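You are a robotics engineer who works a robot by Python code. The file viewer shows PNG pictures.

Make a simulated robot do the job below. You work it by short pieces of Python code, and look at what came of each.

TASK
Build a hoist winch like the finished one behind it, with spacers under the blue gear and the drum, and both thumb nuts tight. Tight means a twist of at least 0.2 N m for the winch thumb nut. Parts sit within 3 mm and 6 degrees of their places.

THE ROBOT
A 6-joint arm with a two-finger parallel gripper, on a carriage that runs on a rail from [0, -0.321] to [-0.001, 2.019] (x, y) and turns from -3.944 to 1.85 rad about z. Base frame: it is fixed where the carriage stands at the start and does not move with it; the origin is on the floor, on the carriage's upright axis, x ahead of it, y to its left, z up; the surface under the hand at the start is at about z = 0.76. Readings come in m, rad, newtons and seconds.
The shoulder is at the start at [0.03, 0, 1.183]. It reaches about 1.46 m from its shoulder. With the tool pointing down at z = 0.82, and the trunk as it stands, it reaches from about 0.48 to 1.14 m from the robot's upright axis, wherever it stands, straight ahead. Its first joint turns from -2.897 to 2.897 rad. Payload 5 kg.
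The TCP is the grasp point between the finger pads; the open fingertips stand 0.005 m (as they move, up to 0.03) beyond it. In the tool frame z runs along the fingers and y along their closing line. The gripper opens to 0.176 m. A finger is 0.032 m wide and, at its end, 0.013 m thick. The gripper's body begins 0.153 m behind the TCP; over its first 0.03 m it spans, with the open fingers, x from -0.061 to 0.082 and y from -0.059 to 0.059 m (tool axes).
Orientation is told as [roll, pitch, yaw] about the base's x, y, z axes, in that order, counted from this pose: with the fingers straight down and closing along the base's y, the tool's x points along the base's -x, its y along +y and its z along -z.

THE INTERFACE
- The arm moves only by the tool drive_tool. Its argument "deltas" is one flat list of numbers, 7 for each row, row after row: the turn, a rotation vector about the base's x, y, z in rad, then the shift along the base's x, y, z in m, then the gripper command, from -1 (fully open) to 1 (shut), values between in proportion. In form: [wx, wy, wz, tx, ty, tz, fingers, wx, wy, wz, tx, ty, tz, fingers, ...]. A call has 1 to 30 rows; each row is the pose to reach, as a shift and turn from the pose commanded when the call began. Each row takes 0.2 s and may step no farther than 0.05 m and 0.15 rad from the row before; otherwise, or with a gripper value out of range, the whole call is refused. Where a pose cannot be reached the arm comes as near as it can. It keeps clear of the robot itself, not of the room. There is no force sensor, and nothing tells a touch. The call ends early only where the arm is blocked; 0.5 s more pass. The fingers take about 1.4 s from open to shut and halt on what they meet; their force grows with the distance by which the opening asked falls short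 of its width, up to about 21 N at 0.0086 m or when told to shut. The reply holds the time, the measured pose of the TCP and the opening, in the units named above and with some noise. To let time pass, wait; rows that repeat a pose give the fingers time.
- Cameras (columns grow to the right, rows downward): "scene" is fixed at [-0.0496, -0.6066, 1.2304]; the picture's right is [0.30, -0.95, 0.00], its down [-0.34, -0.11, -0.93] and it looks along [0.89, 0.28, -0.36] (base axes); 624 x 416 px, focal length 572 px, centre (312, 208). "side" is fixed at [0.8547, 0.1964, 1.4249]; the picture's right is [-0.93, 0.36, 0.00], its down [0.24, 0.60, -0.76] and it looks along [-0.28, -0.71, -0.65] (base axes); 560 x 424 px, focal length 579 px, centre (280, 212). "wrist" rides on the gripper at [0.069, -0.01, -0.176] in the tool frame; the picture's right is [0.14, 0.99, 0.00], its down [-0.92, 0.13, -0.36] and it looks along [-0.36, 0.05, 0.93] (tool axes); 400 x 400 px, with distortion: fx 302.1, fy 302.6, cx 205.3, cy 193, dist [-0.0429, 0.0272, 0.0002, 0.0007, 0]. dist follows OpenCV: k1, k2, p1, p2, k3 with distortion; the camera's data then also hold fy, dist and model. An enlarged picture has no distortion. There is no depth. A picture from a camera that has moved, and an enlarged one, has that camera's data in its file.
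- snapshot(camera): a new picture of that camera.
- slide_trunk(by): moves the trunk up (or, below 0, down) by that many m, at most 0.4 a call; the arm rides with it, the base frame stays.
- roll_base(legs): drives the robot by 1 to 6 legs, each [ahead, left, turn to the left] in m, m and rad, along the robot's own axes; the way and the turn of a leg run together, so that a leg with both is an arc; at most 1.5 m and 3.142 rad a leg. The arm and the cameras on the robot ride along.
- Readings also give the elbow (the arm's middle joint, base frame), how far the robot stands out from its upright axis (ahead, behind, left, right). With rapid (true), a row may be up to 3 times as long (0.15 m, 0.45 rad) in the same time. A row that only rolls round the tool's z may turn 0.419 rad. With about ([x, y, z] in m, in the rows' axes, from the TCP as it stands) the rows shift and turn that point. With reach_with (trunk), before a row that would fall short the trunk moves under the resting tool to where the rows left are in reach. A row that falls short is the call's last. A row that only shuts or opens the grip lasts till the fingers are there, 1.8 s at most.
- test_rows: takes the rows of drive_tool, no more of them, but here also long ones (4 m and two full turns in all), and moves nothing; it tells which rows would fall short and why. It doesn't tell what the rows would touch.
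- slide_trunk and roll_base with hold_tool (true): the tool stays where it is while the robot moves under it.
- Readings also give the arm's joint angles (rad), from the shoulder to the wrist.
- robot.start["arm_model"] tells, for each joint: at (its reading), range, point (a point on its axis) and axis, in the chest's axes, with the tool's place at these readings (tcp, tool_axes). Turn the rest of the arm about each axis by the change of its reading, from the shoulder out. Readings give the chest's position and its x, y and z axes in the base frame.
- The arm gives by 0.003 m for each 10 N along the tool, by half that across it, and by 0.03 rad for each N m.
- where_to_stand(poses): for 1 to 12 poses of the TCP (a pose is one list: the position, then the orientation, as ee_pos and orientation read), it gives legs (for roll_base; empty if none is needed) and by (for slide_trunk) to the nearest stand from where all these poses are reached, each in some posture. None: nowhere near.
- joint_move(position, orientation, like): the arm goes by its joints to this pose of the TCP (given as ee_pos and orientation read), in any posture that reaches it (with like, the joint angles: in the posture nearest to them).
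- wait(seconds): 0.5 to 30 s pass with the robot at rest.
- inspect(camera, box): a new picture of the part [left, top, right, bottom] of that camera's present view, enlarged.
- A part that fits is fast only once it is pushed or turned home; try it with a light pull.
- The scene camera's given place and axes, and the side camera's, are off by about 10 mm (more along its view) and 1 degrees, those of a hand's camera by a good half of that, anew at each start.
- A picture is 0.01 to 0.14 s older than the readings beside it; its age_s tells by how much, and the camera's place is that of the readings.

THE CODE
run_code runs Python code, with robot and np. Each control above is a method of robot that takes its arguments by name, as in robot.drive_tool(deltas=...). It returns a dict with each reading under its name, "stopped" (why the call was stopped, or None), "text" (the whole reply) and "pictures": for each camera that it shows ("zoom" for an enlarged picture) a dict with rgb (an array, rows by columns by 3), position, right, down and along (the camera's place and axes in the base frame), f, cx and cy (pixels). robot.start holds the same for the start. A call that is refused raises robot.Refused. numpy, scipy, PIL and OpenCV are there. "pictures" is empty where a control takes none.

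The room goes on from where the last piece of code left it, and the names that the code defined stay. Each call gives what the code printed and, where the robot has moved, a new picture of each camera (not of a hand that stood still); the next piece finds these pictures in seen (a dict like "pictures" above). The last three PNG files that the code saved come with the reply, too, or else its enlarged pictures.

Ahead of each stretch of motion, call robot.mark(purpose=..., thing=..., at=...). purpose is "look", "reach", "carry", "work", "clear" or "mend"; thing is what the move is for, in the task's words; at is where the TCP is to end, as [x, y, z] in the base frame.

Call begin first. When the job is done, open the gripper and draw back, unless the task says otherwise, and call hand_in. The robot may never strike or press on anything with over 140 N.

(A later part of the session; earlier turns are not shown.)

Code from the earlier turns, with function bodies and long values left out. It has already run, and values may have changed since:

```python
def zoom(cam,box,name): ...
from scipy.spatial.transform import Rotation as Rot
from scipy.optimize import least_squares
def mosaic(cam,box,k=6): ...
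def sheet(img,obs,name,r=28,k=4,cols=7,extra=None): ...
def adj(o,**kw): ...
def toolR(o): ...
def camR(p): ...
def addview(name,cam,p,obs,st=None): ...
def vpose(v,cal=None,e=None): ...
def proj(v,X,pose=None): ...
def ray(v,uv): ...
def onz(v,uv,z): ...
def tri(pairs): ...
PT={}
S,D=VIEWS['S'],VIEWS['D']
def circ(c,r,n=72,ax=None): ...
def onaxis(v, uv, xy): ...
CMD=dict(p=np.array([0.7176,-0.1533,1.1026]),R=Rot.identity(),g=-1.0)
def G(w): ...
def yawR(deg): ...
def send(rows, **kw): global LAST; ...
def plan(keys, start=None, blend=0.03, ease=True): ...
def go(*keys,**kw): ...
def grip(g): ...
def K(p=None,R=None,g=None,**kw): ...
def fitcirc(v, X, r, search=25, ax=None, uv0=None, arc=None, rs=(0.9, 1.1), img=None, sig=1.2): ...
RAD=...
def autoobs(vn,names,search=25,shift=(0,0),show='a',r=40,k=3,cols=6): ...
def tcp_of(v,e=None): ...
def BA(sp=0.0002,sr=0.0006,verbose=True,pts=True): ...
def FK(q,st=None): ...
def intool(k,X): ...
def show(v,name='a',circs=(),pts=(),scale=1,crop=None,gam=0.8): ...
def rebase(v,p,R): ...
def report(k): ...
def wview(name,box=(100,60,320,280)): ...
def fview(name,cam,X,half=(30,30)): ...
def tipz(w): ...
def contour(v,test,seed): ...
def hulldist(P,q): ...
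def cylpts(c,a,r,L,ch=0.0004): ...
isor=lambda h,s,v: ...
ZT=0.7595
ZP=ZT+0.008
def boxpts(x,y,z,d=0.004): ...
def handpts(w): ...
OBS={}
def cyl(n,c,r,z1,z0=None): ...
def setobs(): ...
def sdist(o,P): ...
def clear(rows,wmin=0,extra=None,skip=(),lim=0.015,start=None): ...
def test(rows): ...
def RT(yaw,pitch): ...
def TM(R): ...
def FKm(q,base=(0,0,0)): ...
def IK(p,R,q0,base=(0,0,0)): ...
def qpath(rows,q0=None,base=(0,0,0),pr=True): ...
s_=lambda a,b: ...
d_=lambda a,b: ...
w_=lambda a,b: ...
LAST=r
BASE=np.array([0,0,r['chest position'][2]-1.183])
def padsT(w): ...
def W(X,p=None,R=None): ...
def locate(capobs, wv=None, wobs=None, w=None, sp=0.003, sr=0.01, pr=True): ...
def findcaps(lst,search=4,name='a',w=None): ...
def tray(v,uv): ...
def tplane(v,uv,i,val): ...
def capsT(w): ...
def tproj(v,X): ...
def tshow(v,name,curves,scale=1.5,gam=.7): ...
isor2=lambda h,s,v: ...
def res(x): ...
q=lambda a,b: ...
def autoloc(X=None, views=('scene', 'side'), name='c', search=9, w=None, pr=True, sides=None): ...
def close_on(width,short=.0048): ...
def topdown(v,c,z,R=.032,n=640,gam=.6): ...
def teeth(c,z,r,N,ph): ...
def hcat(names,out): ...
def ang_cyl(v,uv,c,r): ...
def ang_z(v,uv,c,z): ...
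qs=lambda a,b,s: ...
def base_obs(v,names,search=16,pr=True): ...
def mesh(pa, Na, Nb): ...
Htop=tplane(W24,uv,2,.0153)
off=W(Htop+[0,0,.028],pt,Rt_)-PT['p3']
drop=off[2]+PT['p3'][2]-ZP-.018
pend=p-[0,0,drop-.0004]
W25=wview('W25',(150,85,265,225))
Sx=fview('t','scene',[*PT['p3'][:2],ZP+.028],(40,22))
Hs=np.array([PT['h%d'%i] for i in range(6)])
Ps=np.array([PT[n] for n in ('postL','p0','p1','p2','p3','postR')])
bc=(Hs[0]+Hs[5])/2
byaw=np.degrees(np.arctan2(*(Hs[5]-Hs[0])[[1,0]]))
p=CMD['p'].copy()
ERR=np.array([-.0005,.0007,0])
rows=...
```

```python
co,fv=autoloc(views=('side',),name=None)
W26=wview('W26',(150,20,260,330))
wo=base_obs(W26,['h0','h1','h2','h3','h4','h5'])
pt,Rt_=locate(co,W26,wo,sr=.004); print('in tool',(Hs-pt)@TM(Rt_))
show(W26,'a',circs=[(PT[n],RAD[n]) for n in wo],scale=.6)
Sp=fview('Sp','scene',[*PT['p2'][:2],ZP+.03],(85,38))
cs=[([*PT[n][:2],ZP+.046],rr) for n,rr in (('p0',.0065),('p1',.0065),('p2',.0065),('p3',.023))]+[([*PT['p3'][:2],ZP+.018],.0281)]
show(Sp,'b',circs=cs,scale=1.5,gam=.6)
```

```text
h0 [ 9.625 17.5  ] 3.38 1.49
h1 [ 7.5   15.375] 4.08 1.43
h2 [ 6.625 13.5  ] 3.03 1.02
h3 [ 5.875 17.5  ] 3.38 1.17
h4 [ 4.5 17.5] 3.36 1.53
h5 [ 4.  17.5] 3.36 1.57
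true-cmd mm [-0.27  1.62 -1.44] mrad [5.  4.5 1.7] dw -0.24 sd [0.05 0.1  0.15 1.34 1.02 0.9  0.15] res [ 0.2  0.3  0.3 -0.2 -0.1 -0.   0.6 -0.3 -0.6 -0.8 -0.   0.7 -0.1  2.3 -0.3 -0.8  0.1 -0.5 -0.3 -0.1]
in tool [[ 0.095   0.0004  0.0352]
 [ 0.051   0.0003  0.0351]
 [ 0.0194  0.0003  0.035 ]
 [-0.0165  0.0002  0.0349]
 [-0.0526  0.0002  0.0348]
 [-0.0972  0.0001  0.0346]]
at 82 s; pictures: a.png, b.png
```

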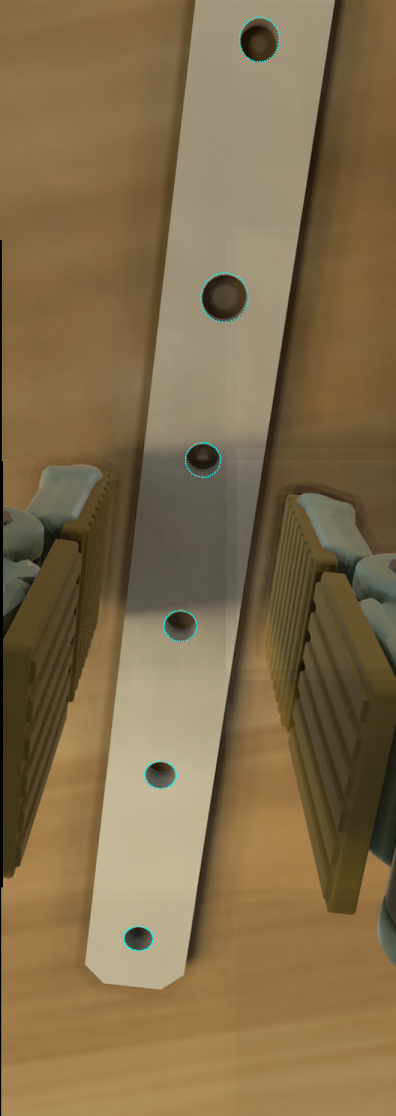

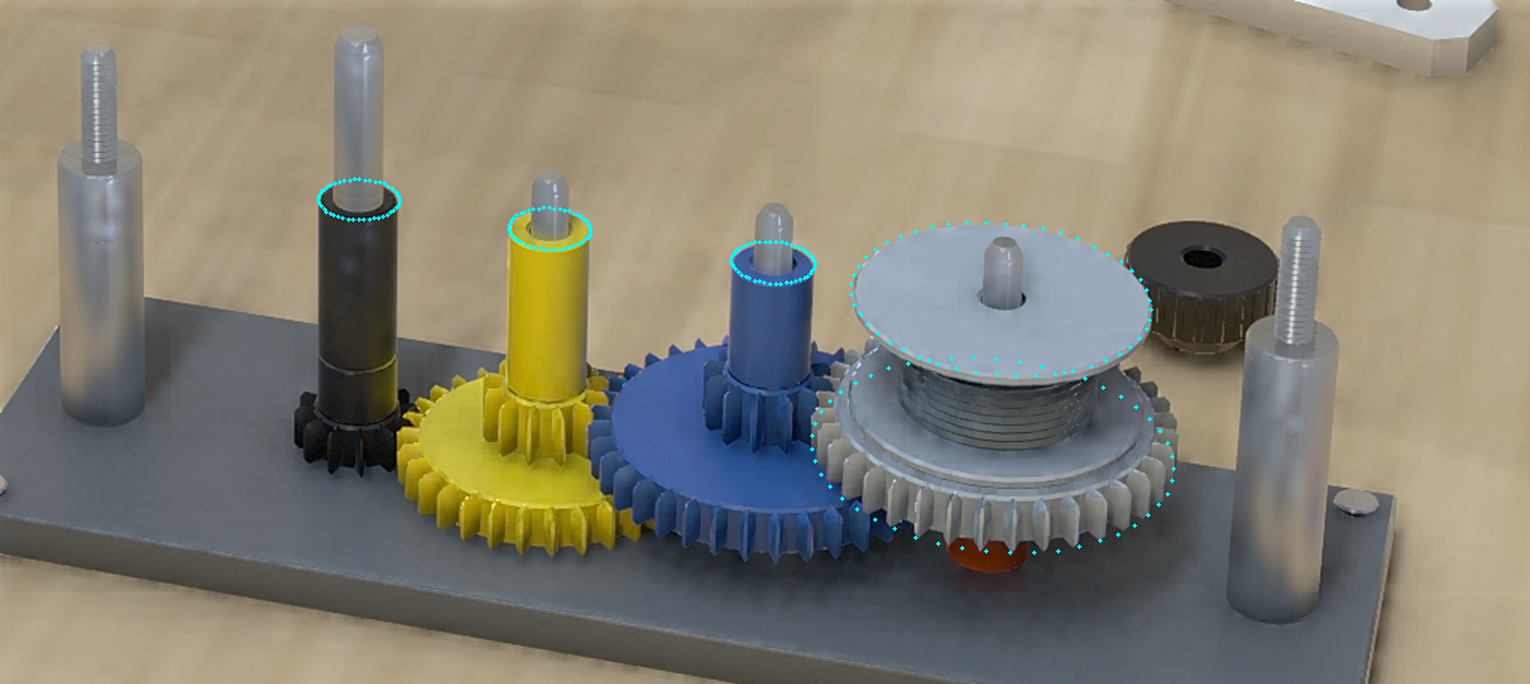

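```python
p=CMD['p']+TM(Rt_)@[-.001,.0002,0]-[0,0,.0117]
r=go(K(p,v=.007))
r=close_on(.020,.0075)
Wg=wview('Wg',(150,0,260,330))
co,fv=autoloc(views=('side',),name=None); wo=base_obs(Wg,['h0','h1','h3','h4','h5'],search=22)
pt,Rt_=locate(co,Wg,wo,sr=.004); zb=((bc-pt)@TM(Rt_))[2]
Hh=np.array([tplane(Wg,wo[n],2,((PT[n]-pt)@TM(Rt_))[2]) for n in ('h0','h5')]); print(Hh,zb)
if LAST['grip_width']>.017:
    c=CMD['p'].copy(); ERR=np.array([0.0005,.0003,-.0004]); d=Hh[0]-Hh[1]; Rn=yawR(-90+np.degrees(np.arctan2(d[1],d[0]))); print((TM(Rn)@d))
    pc=(PT['postL']+PT['postR'])/2
    tgt=np.array([pc[0],pc[1],ZP+.076+.007+.008])-TM(Rn)@Hh.mean(0)-ERR
    robot.mark(purpose='carry',thing='top bar',at=[float(tgt[0]),float(tgt[1]),float(ZP+.055+zb)])
    rows=plan([K([c[0],c[1],.865],v=.03,b=.035),K([tgt[0],tgt[1],tgt[2]+.014],Rn,b=.012,v=.04),K(tgt,v=.008)]); clear(rows,wmin=.02,extra=boxpts((-.105,.105),(-.01,.01),(zb,zb+.008)))
    r=send(rows)
```

```text
t 82.3 pos [0.8924, -0.4581, 0.7895] ori [0.0, 0.001, -1.884] w 0.0346 err mm [ 0.63  1.36 -2.3 ] mrad [ 1.  -0.3  2.3] q [0.489, 0.99, 0.0, 1.201, 0.003, 0.953, 1.393]
t 83.1 pos [0.8925, -0.4581, 0.7898] ori [0.0, 0.001, -1.884] w 0.0241 err mm [ 0.73  1.36 -2.  ] mrad [ 1.  -0.3  2.3] q [0.489, 0.988, 0.0, 1.201, 0.003, 0.953, 1.393]
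h0 [10.5   17.875] 3.38 1.47
h1 [ 7.625 14.875] 4.08 1.42
h3 [ 6.5 18. ] 3.38 1.06
h4 [ 5.375 18.125] 3.38 1.47
h5 [ 4.25 18.  ] 3.36 1.58
true-cmd mm [-0.24  1.62 -1.19] mrad [7.2 6.4 1.1] dw -0.29 sd [0.06 0.09 0.14 1.43 1.23 0.98 0.18] res [ 0.1  0.8  2.3  0.8 -0.1 -0.7  2.3 -0.6 -1.8  0.1 -0.3  1.6 -0.7 -1.1 -0.3 -0.9 -0.1 -0.2]
[[ 0.0961  0.0004  0.0239]
 [-0.0962 -0.      0.023 ]] 0.023460831175305823
[ 0.      0.1922 -0.0009]
12 rows; clearance mm {'table': (5.5, 0), 'shaft': (7.4, 11)}
t 86.0 pos [0.6488, -0.45, 0.8817] ori [-0.001, -0.001, -1.571] w 0.0241 err mm [-1.27  0.12 -0.66] mrad [-1.   1.  -2.3] q [0.628, 0.632, 0.0, 1.787, -0.002, 0.721, 0.946]
at 86 s; pictures: scene, wrist, side, 551_zoom.png, 552_zoom.png, 553_zoom.png
```

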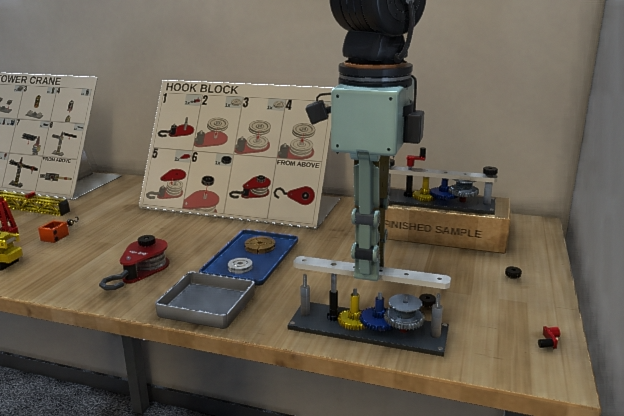

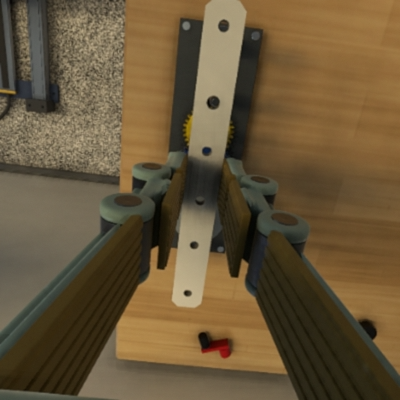

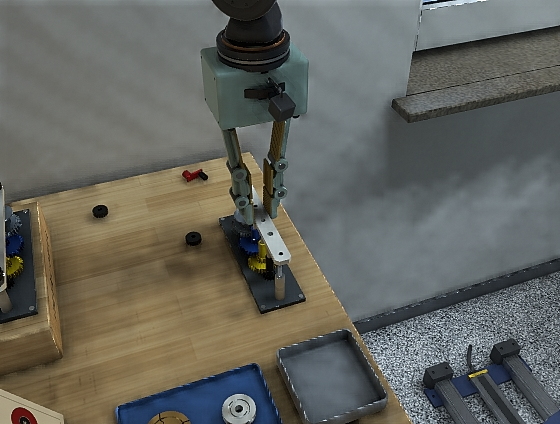

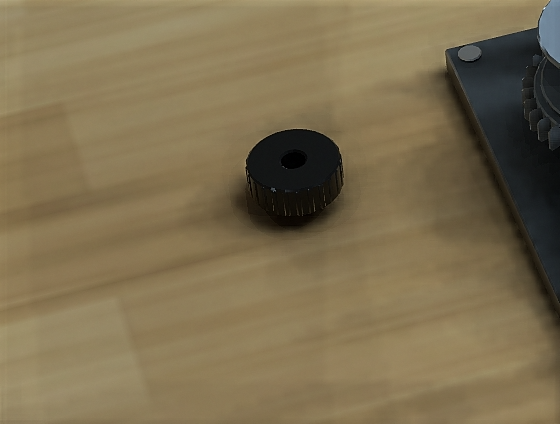

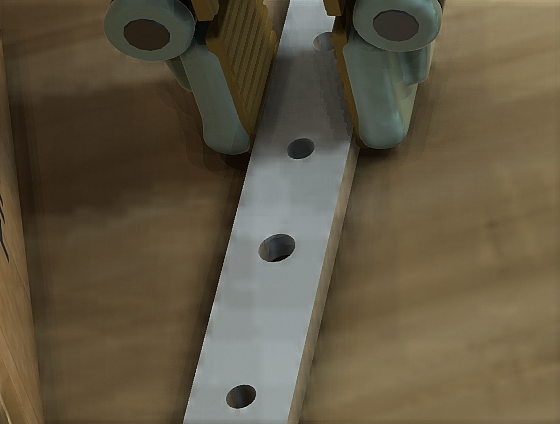

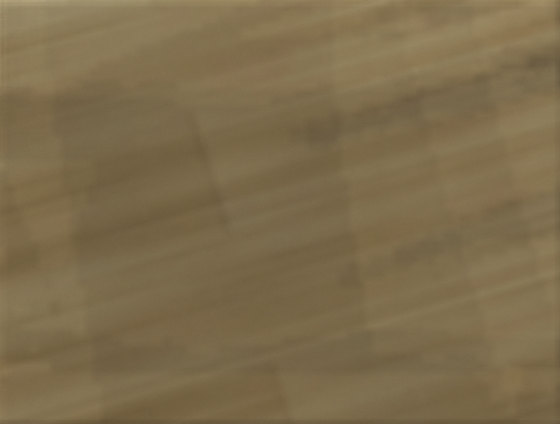

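```python
co,fv=autoloc(views=('side',),name=None)
W27=wview('W27',(150,0,270,330))
Sb=fview('Sb','scene',[pc[0],pc[1],.84],(90,35)); Db=fview('Db','side',[pc[0],pc[1],.84],(50,65))
u=(Hh[1]-Hh[0]); fr=np.linalg.norm(Hs[:,:2]-Hs[0,:2],axis=1); fr/=fr[-1]; HT=Hh[0]+np.outer(fr,u); HR=[.0034,.0044,.0034,.0034,.0034,.0034]
cs=[(W(h),rr) for h,rr in zip(HT,HR)]
show(W27,'a',circs=cs,scale=.7); show(Sb,'b',circs=cs,scale=1.4); show(Db,'c',circs=cs,scale=1.4)
```

```text
at 86 s; pictures: a.png, b.png, c.png
```

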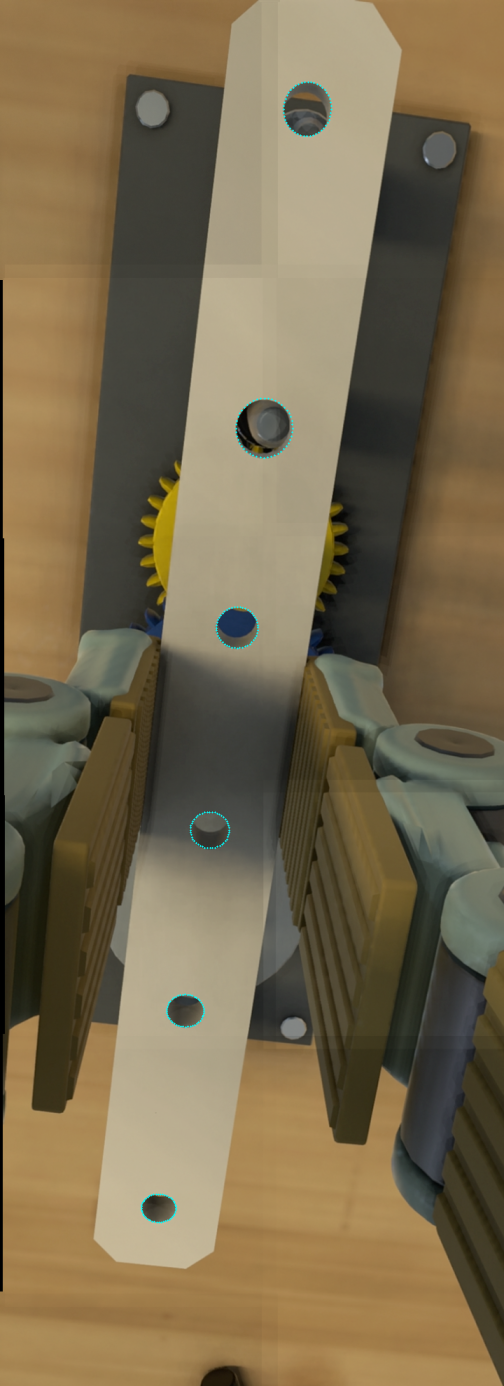

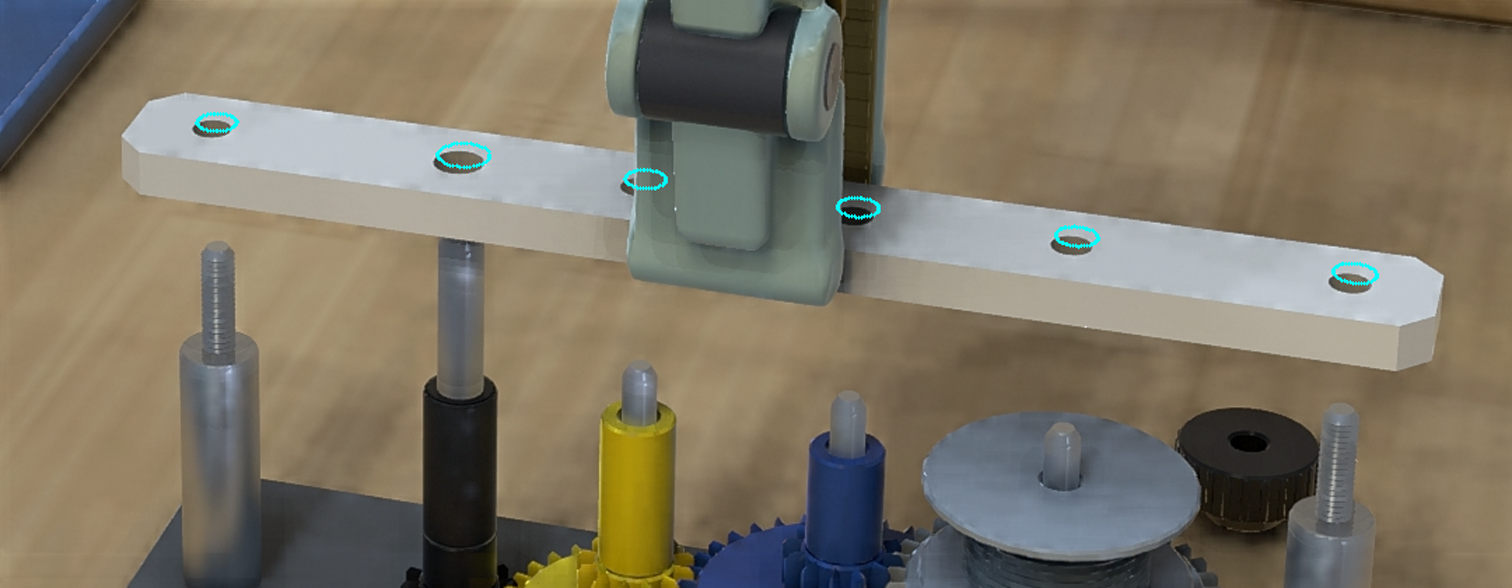

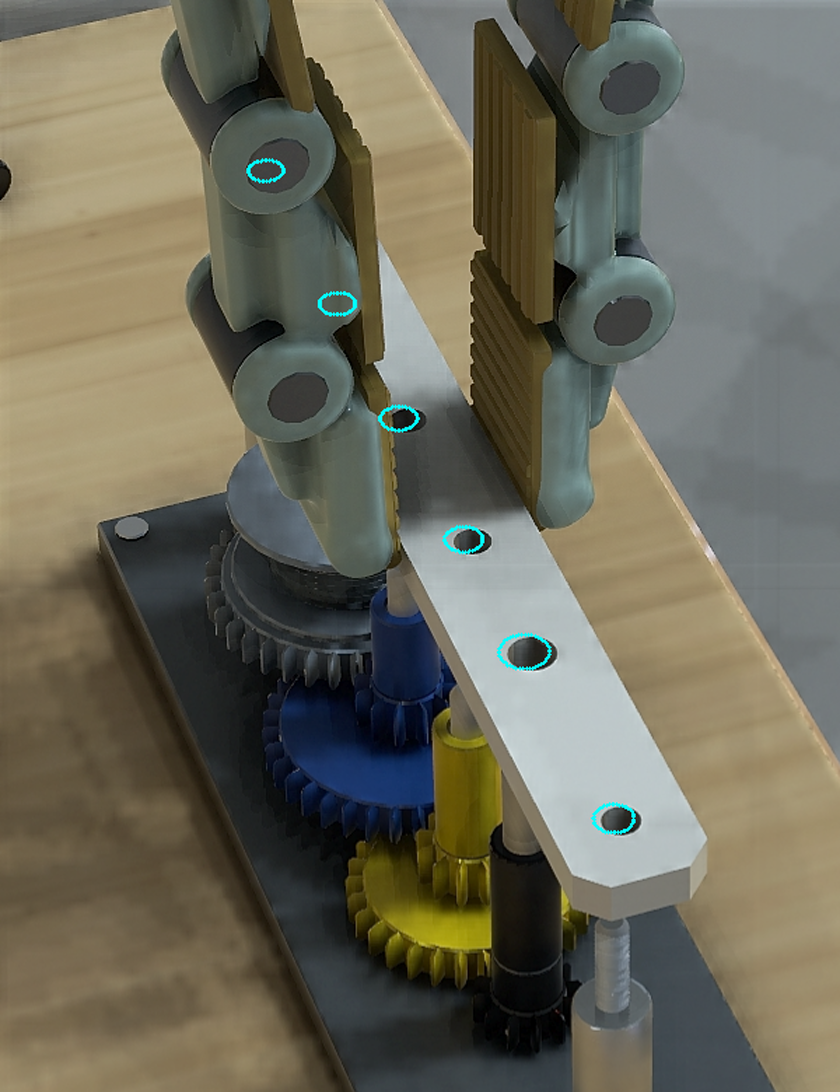

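```python
dist=np.linalg.norm(Hs[:,:2]-Hs[0,:2],axis=1)
def barfit(Sb,Db,guess,si=(0,1,4,5),di=(0,1,2),search=8):
    ob=[]
    for v,ii in ((Sb,si),(Db,di)):
        for i in ii: uv,rr,sc,E=fitcirc(v,guess[i],HR[i],search,rs=(.94,1.04)); ob.append((v,i,uv))
    def line(x): d=np.array([x[3],-1,x[4]]); return x[:3]+np.outer(dist-dist[-1]/2,d/np.linalg.norm(d))
    s=least_squares(lambda x:np.concatenate([proj(v,line(x)[i])-uv for v,i,uv in ob]),[*guess.mean(0),0,0],x_scale=[.001]*3+[.01]*2)
    print('res',s.fun.round(1),'yaw err',s.x[3],'slope',s.x[4]); return line(s.x)
BL=barfit(Sb,Db,W(HT)+[-.001,0,0]); 
print(((BL-Ps)*1000)[:,:2].round(2),(BL[:,2]-ZP)*1000)
```

```text
res [ 0.4 -0.4  0.2 -0.3  0.3 -0.   0.1 -0.   0.2  0.3  0.4  0.4  0.2  0.2] yaw err -0.004775963672640534 slope 0.004116037218651281
[[-1.62  0.25]
 [-1.86  0.16]
 [-2.01  0.13]
 [-2.24  0.22]
 [-2.33  0.02]
 [-2.66  0.05]] [90.2827 90.4638 90.5938 90.7419 90.8903 91.0736]
at 86 s; pictures: none, as the robot has not moved
```

```python
off=(BL-Ps).mean(0); p=CMD['p']-off*[1,1,0]; Rn=Rot.from_rotvec([.003,0,.0054])*CMD['R']; p=p+[0,-.00007,0]
r=go(K(p-[0,0,.002],Rn,v=.002,b=.0005),K(p-[0,0,.0125],v=.004))
Sb=fview('Sb','scene',[pc[0],pc[1],.835],(90,35)); Db=fview('Db','side',[pc[0],pc[1],.835],(50,65))
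gs=np.c_[Ps[:,:2],np.full(6,ZP+.0782)]
BL=barfit(Sb,Db,gs,si=(0,4,5),di=(0,2)); print(((BL-Ps)*1000)[:,:2].round(2),(BL[:,2]-ZP)*1000)
show(Sb,'b',circs=list(zip(BL,HR)),scale=1.4)
```

```text
t 87.5 pos [0.6515, -0.4499, 0.8697] ori [0.001, -0.004, -1.564] w 0.0241 err mm [-0.69  0.43 -0.16] mrad [-7.  -1.  -0.7] q [0.627, 0.648, 0.0, 1.789, -0.003, 0.703, 0.941]
res [ 0.3 -0.6  0.2 -0.2  0.4  0.1  0.4  0.5  0.4  0.4] yaw err 0.0037604603984297724 slope 0.004612106487985261
[[0.61 0.25]
 [0.74 0.16]
 [0.87 0.13]
 [0.94 0.22]
 [1.16 0.03]
 [1.21 0.05]] [78.1872 78.3902 78.5359 78.7018 78.868  79.0735]
at 88 s; pictures: scene, wrist, side, b.png
```

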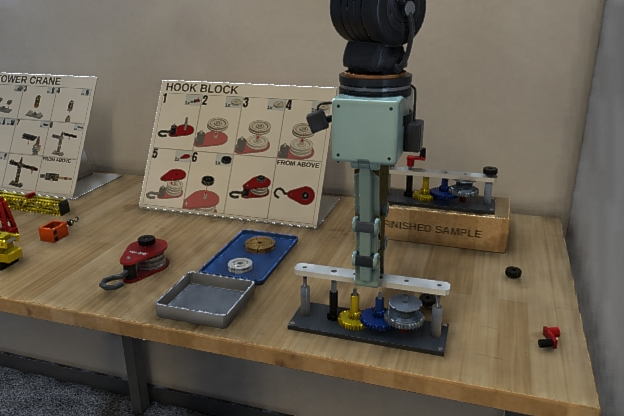

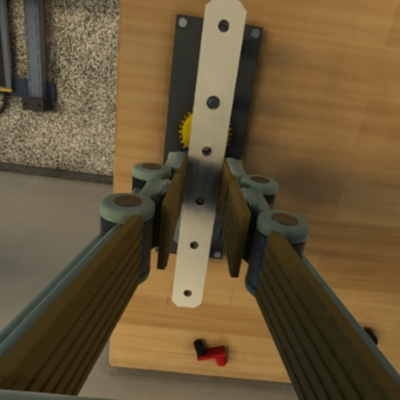

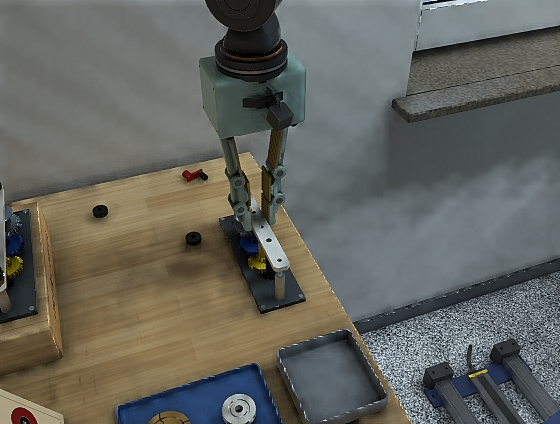

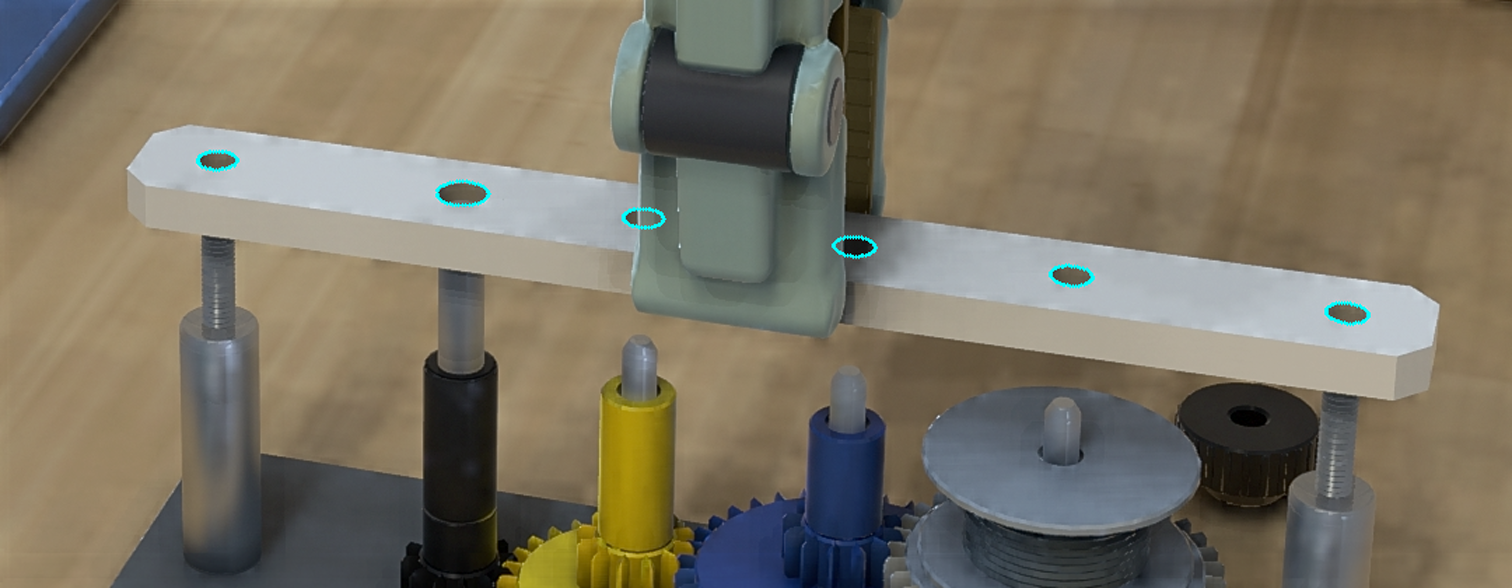

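```python
p=CMD['p']+[-.0008,-.0001,0]; Rn=Rot.from_rotvec([.001,0,-.002])*CMD['R']
r=go(K(p-[0,0,.002],Rn,v=.002,b=.0005),K(p-[0,0,.012],v=.0035))
Sb=fview('Sb','scene',[pc[0],pc[1],.825],(90,35)); Db=fview('Db','side',[pc[0],pc[1],.825],(50,65))
gs=np.c_[Ps[:,:2],np.full(6,ZP+.0666)]
BL=barfit(Sb,Db,gs,si=(0,4,5),di=(0,2),search=5); print(((BL-Ps)*1000)[:,:2].round(2),(BL[:,2]-ZP)*1000)
show(Sb,'b',circs=list(zip(BL,HR)),scale=1.4)
```

```text
t 88.8 pos [0.6504, -0.4511, 0.856] ori [-0.003, 0.004, -1.563] w 0.0241 err mm [-0.99 -0.67 -1.86] mrad [-0.   3.   2.3] q [0.628, 0.663, 0.0, 1.791, 0.005, 0.693, 0.932]
res [ 0.  -0.2  0.2 -0.   0.   0.   0.1  0.2  0.1  0.1] yaw err 0.003572250843791425 slope -0.0030839337718158413
[[-0.01  0.28]
 [ 0.11  0.19]
 [ 0.23  0.15]
 [ 0.3   0.25]
 [ 0.51  0.05]
 [ 0.55  0.07]] [66.7135 66.5778 66.4804 66.3694 66.2583 66.1209]
at 89 s; pictures: scene, wrist, side, b.png
```

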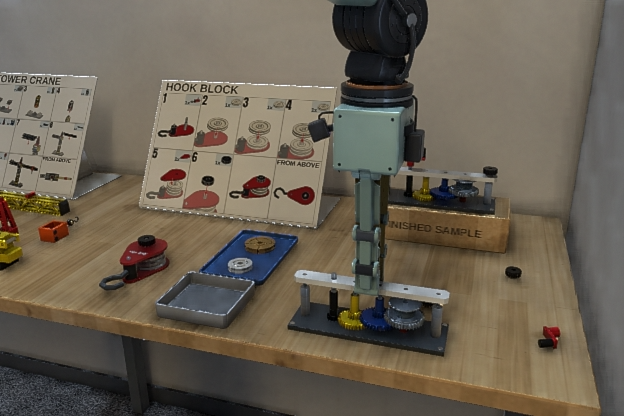

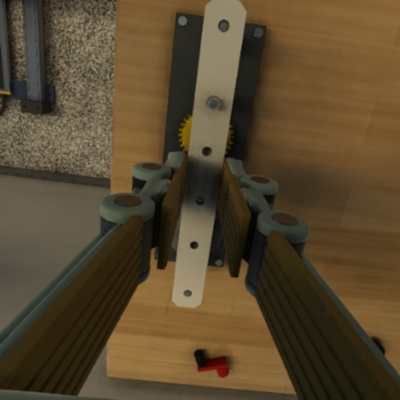

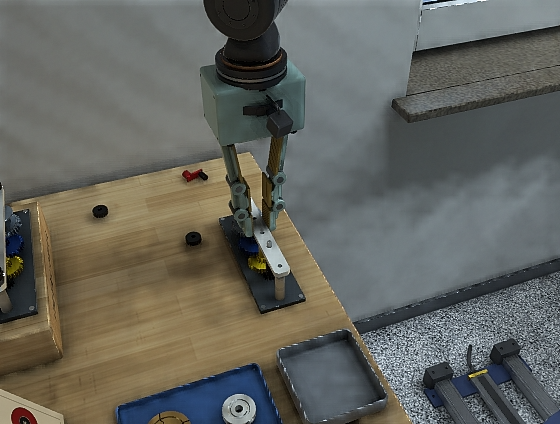

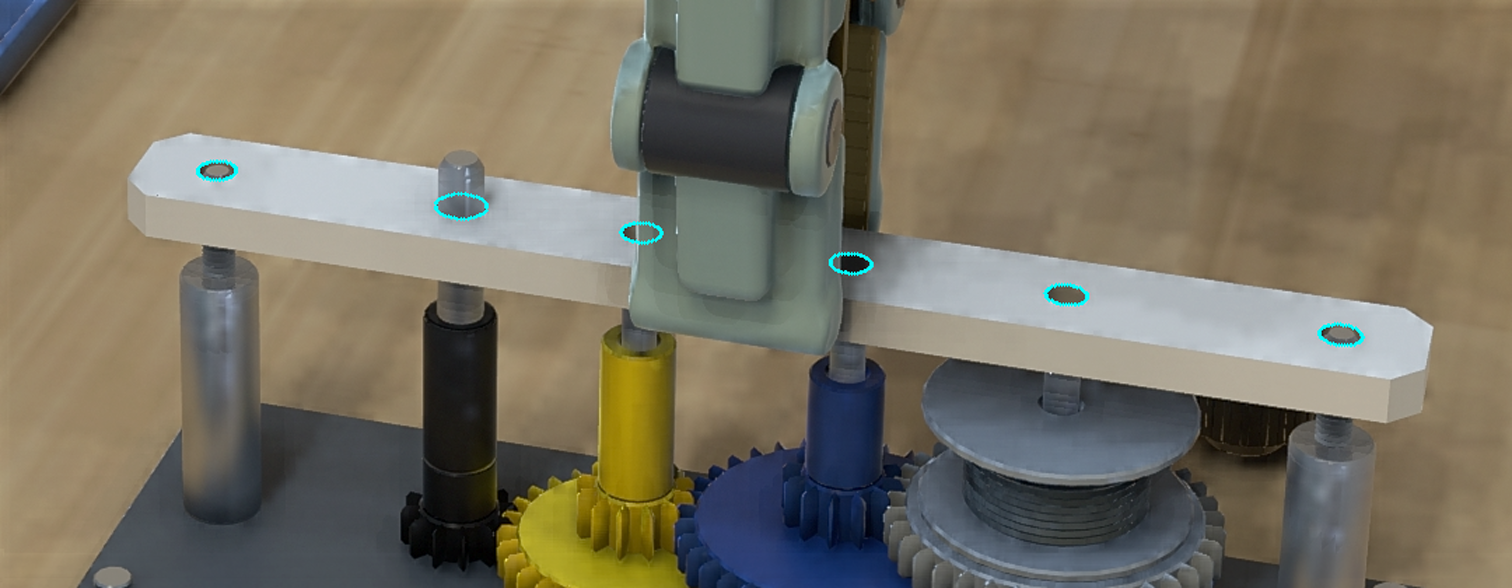

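```python
r=go(K(CMD['p']+[-.0002,0,-.0116],v=.0035))
Sb=fview('Sb','scene',[pc[0],pc[1],.825],(90,35))
gs=np.c_[Ps[:,:2],np.full(6,ZP+.0548)]
show(Sb,'b',circs=list(zip(gs,HR)),scale=1.4)
show(S,'a',circs=[],crop=(760,120,1000,280),scale=4,gam=.6)
```

```text
t 90.1 pos [0.6505, -0.4499, 0.8463] ori [-0.003, 0.004, -1.563] w 0.0241 err mm [-0.69  0.53  0.04] mrad [-0.   3.   2.3] q [0.628, 0.675, 0.0, 1.794, 0.005, 0.677, 0.932]
at 90 s; pictures: scene, wrist, side, b.png, a.png
```

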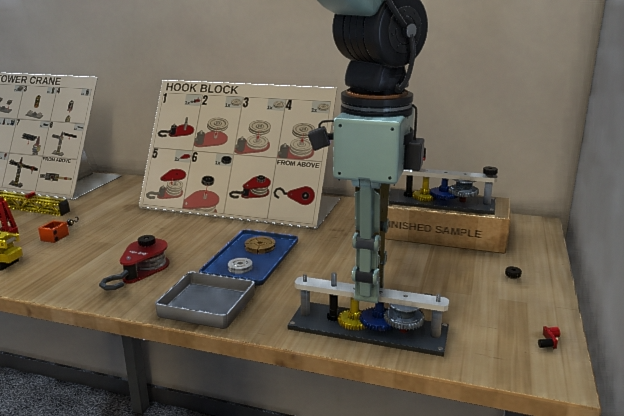

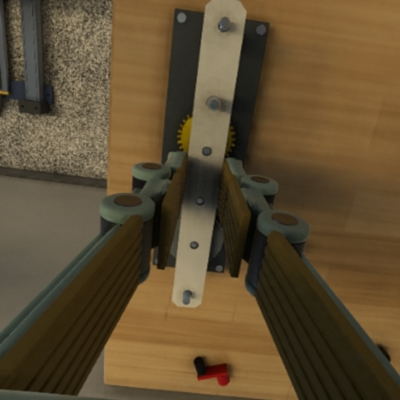

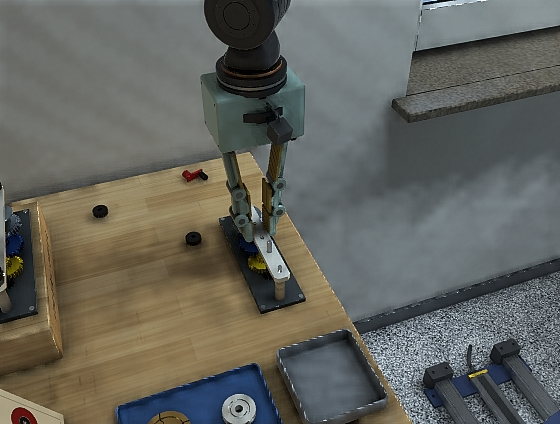

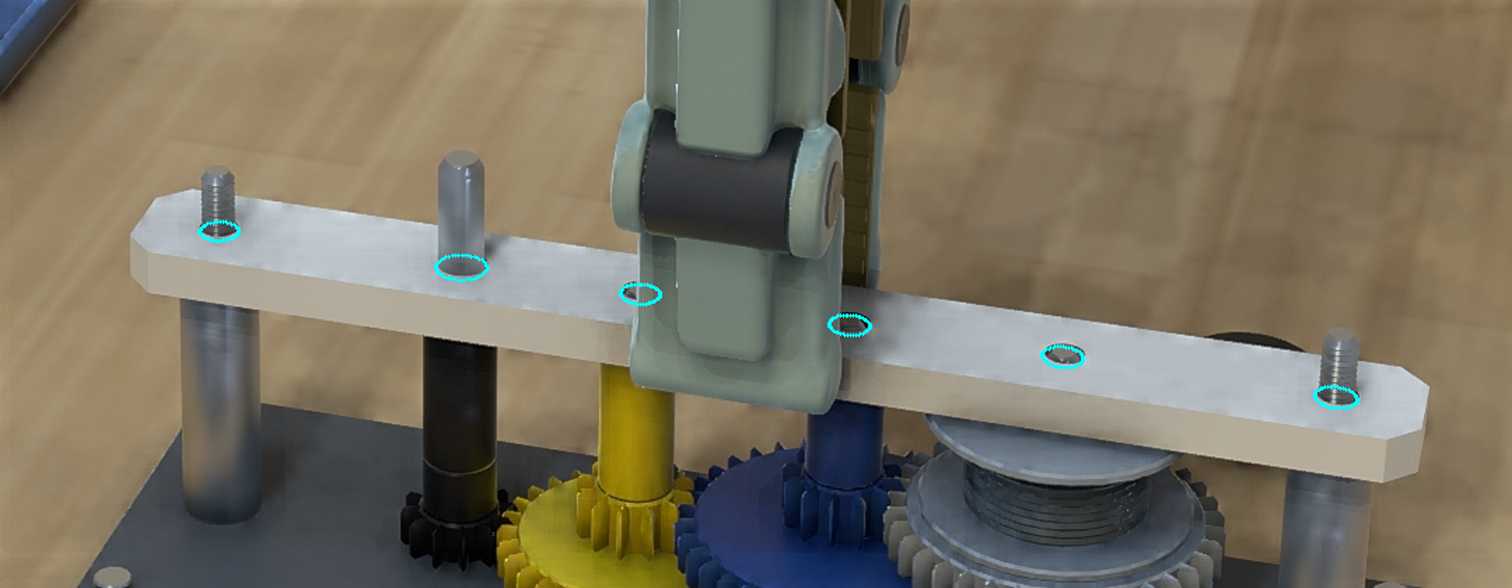

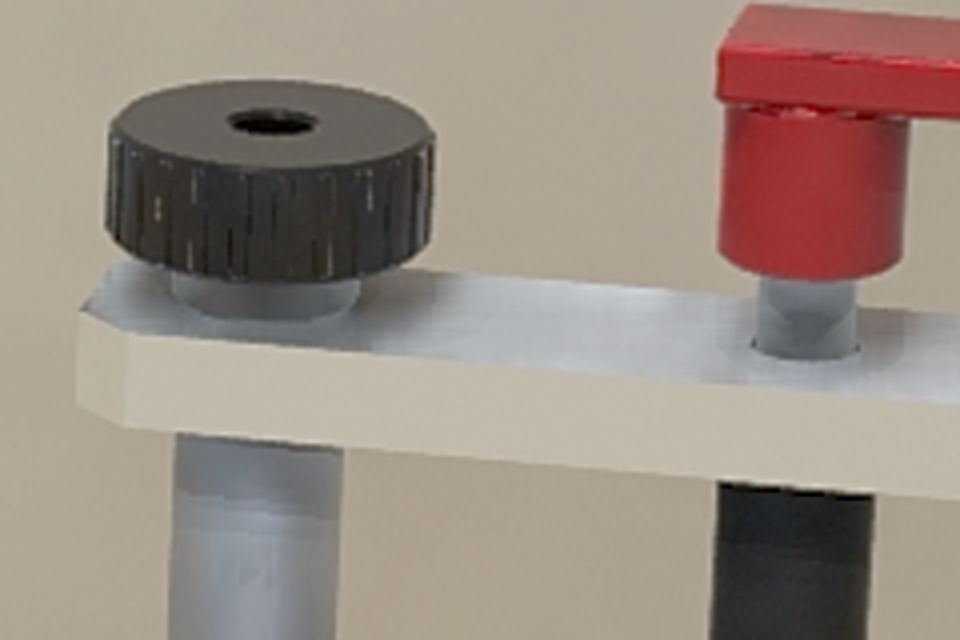

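```python
p=CMD['p'].copy(); ZB=ZP+.0548
robot.mark(purpose='clear',thing='top bar',at=[float(x) for x in p+[0,0,.03]])
r=grip(G(.040))
OBS['bar']=('b',np.array([.6387,-.556,ZB-.008]),np.array([.6627,-.344,ZB]))
na=PT['nutA']; ERR=np.array([-.0003,.0009,-.0005])
rows=plan([K([p[0],p[1],.875],v=.025,b=.012),K(np.array([na[0],na[1],.86])-ERR,yawR(-10),b=.02,w=.145),K(np.array([na[0],na[1],ZT+.015+.006+.030])-ERR,yawR(15),v=.018,w=.145)])
clear(rows,lim=.02)
robot.mark(purpose='reach',thing='first thumb nut',at=[float(na[0]),float(na[1]),ZT+.033])
r=send(rows)
```

```text
t 90.7 pos [0.6506, -0.4496, 0.8462] ori [-0.003, 0.004, -1.563] w 0.0399 err mm [-0.59  0.83 -0.06] mrad [-0.   3.   2.3] q [0.628, 0.675, 0.0, 1.794, 0.003, 0.677, 0.932]
15 rows; clearance mm {'p1': (17.2, 0), 'p2': (16.5, 0), 'p3': (16.8, 6), 'nutA': (9.0, 14), 'yellow': (15.4, 0), 'blue': (14.7, 0), 'drum': (18.2, 0), 'bar': (7.4, 0)}
t 94.1 pos [0.7415, -0.5236, 0.8104] ori [-0.003, 0.0, 0.259] w 0.0399 err mm [ 0.36  0.92 -0.6 ] mrad [-2.9 -0.8 -2.8] q [0.634, 0.843, 0.0, 1.499, -0.003, 0.798, -0.894]
at 94 s; pictures: scene, wrist, side
```

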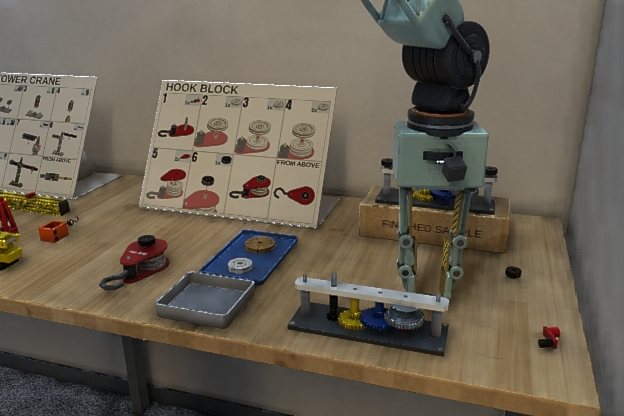

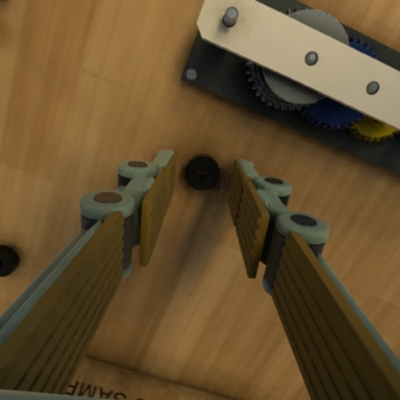

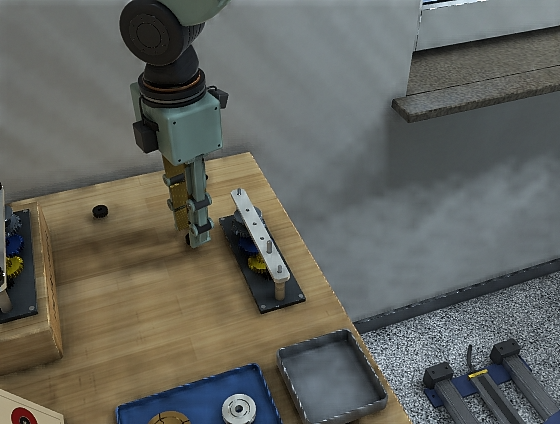

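```python
co,fv=autoloc(views=('scene',),name='c')
W28=wview('W28',(160,125,250,215)); uv,rr,sc,E=fitcirc(W28,na,.013,20,rs=(.96,1.04)); print(rr,sc)
pt,Rt_=locate(co,W28,dict(nutA=uv),sr=.004); print('in tool',(na-pt)@TM(Rt_))
show(W28,'a',circs=[(na,.013),(na,.0036)],scale=1.4,gam=.45)
Sb=fview('Sb','scene',[pc[0],pc[1],.81],(90,38)); show(Sb,'b',circs=list(zip(gs,HR)),scale=1.4)
```

```text
0.012896 0.7239311939636669
true-cmd mm [ 0.46  1.73 -1.27] mrad [-2.   0.3  0.1] dw -0.22 sd [0.26 0.09 0.26 1.38 3.54 3.   0.16] res [ 0.2  0.2 -0.1 -0.3 -0.2  0.3  0.3 -0.2 -0.1  0. ]
in tool [ 0.0009 -0.0005  0.0355]
at 94 s; pictures: c.png, a.png, b.png
```

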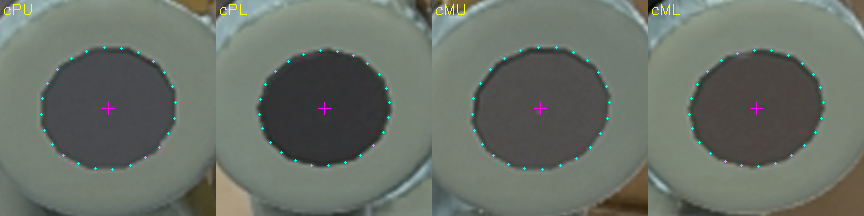

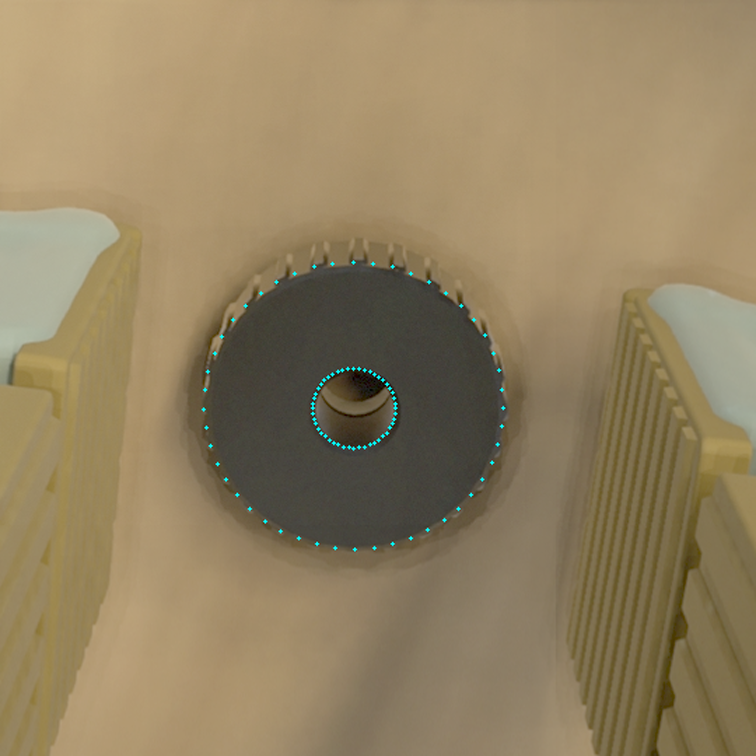

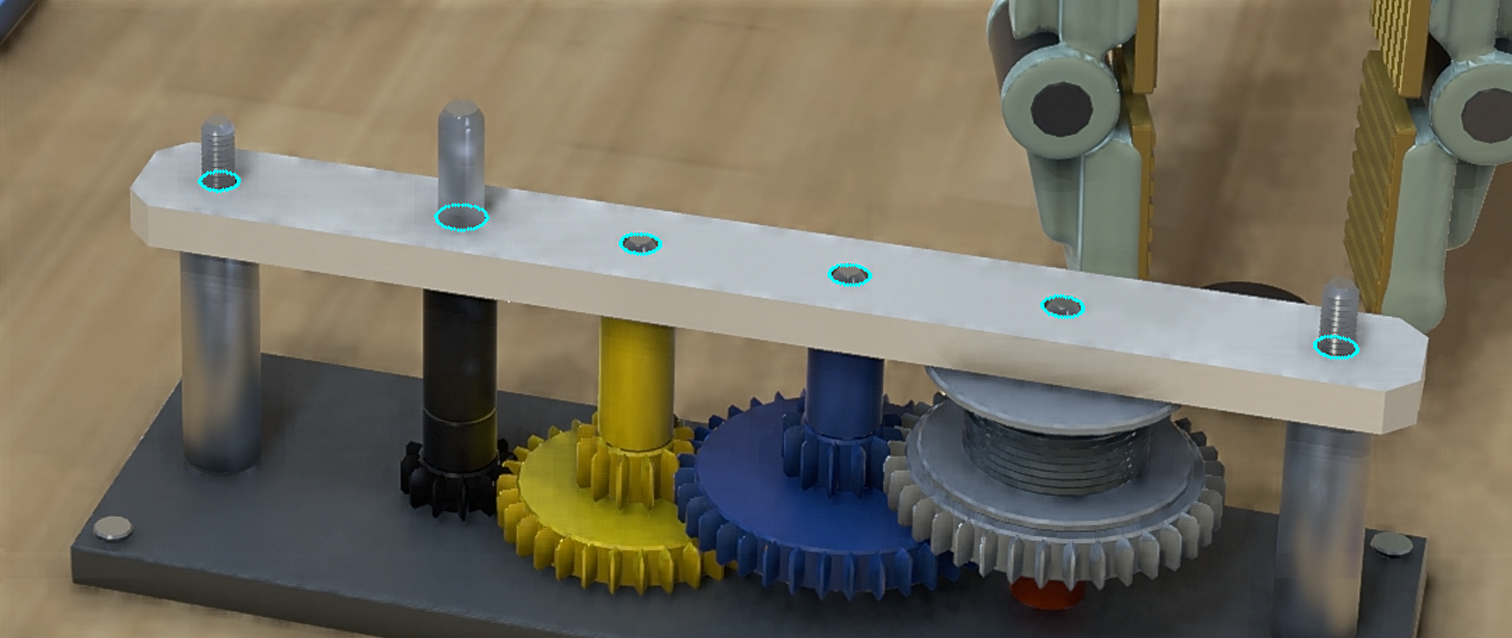

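```python
OBS.pop('nutA')
d=(na-pt)@TM(Rt_); p=CMD['p']+TM(Rt_)@(d*[1,1,0])-[0,0,d[2]-.0178]
r=go(K(p,v=.009))
r=close_on(.026,.0055)
Wg=wview('Wg',(160,125,250,225)); uv,rr,sc,E=fitcirc(Wg,W([0,0,.0178]),.013,20,rs=(.96,1.04)); Htop=tplane(Wg,uv,2,.0178); print(Htop,rr,sc)
tshow(Wg,'a',[circ(Htop,.0036,48),circ(Htop,.013,48)],scale=1.4,gam=.45)
if LAST['grip_width']>.023:
    pl=PT['postL']; c=CMD['p'].copy(); ERR=np.array([0,.0007,-.0005]); Rn=yawR(135)
    robot.mark(purpose='carry',thing='first thumb nut',at=[float(pl[0]),float(pl[1]),ZB+.038])
    tgt=pl+[0,0,.006+.0326]-TM(Rn)@(Htop*[1,1,0])-ERR
    rows=plan([K([c[0],c[1]+.01,.865],yawR(45),v=.03,b=.03,w=.145),K([tgt[0]+.004,tgt[1],.893],yawR(122),b=.012,w=.145),K(tgt,Rn,v=.01,w=.145)]); clear(rows,wmin=.026,extra=cylpts([0,0,.0252],[0,0,1],.013,.015)); qpath(rows,base=BASE)
    r=send(rows)
```

```text
t 95.0 pos [0.7404, -0.526, 0.7922] ori [-0.003, 0.0, 0.258] w 0.0399 err mm [ 0.01 -0.72 -1.1 ] mrad [-2.9 -0.8 -3.8] q [0.637, 0.859, 0.0, 1.506, -0.002, 0.773, -0.894]
t 95.8 pos [0.7403, -0.5255, 0.7919] ori [-0.003, 0.0, 0.258] w 0.0258 err mm [-0.09 -0.22 -1.4 ] mrad [-2.9 -0.8 -3.8] q [0.635, 0.859, 0.0, 1.508, -0.002, 0.771, -0.894]
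[-0.0005  0.0001  0.0178] 0.012861333333333334 0.7656730721105618
16 rows; clearance mm {'postLt': (10.7, 15), 'table': (4.4, 0), 'shaft': (10.9, 15)}
end [ 0.52  0.59  0.    1.91 -0.    0.64 -2.88] min [ 0.52  0.57  0.    1.5  -0.    0.64 -2.88] max [ 0.64  0.85  0.    1.91  0.    0.85 -0.97] step 0.14
t 99.5 pos [0.6517, -0.3545, 0.8735] ori [0.003, 0.0, 2.351] w 0.0258 err mm [0.59 0.35 0.02] mrad [-2.1  2.1 -5.2] q [0.517, 0.588, 0.0, 1.909, -0.003, 0.644, -2.866]
at 99 s; pictures: scene, wrist, side, a.png
```

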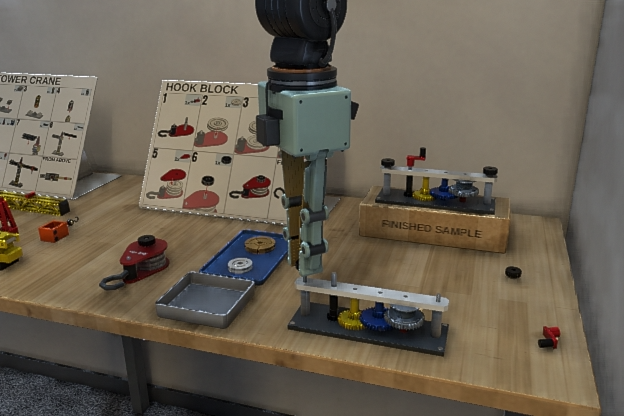

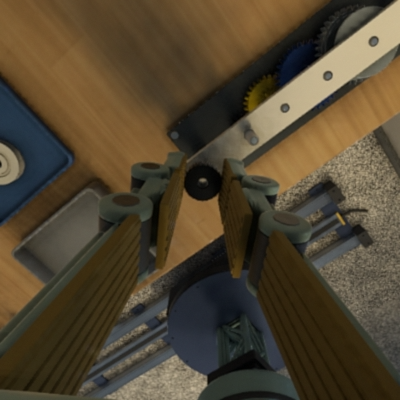

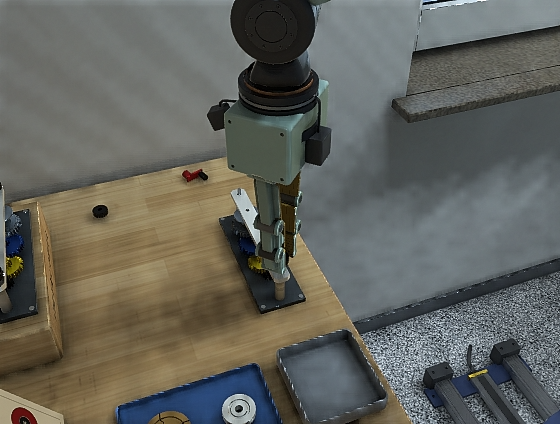

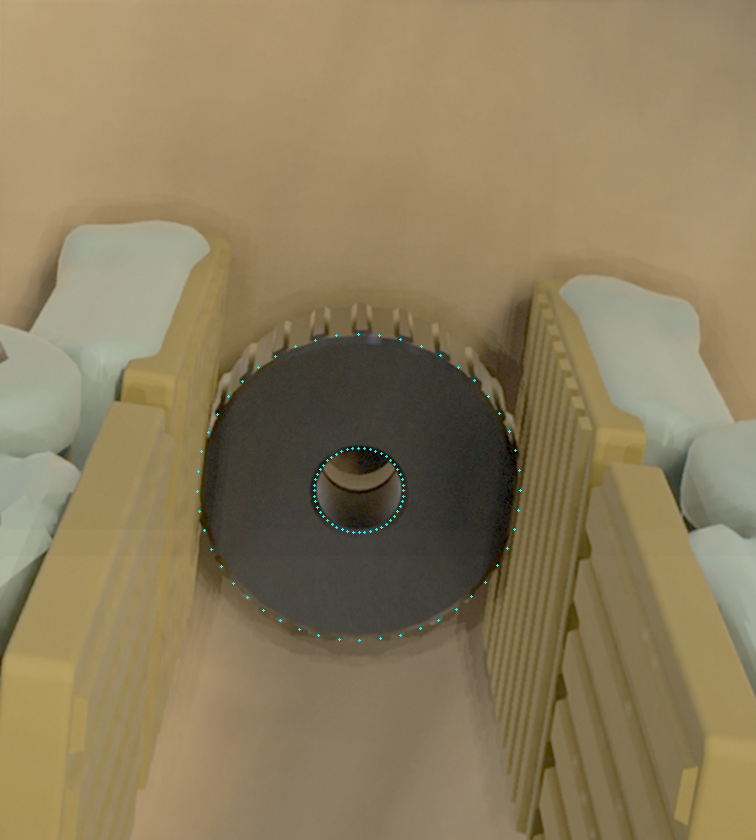

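```python
co,fv=autoloc(name='c')
pt,Rt_=locate(co,sr=.004)
W29=wview('W29',(130,60,280,240)); uv,rr,sc,E=fitcirc(W29,W(Htop),.013,10,rs=(.96,1.04)); Htop=tplane(W29,uv,2,.0178); print(Htop,rr,sc)
pt,Rt_=locate(co,W29,{},sr=.004,pr=False)
off=W(Htop+[0,0,.0148],pt,Rt_)-pl; print('offset mm',off*1000)
show(W29,'a',circs=[(W(Htop,pt,Rt_),.013),(W(Htop,pt,Rt_),.0036),([*PT['p0'][:2],ZP+.076],.0027),(PT['rNL'],.0033),(PT['rFL'],.0033),([*pl[:2],ZB],.0034)],scale=1,gam=.55)
cs=[(W(Htop+[0,0,.0148],pt,Rt_),.0075),(W(Htop,pt,Rt_),.013),(W(Htop+[0,0,.010],pt,Rt_),.013),(pl,.0019)]
show(fview('t','scene',pl+[0,0,.008],(22,22)),'t1',circs=cs,scale=2.5,gam=.6); show(fview('t','side',pl+[0,0,.008],(24,24)),'t2',circs=cs,scale=2.3,gam=.6); hcat(['t1','t2'],'b')
```

```text
true-cmd mm [ 0.67  0.7  -0.32] mrad [-0.5  1.  -4.9] dw -0.58 sd [0.15 0.2  0.13 2.32 2.23 2.14 0.23] res [ 1.2 -0.4  0.6 -0.7  0.5  0.4  0.4  0.6  0.5  0.  -0.   0.3]
[-0.0005  0.0001  0.0178] 0.012861333333333334 1.1710187462038673
offset mm [ 0.6854 -0.0111  6.1834]
at 99 s; pictures: c.png, a.png, b.png
```

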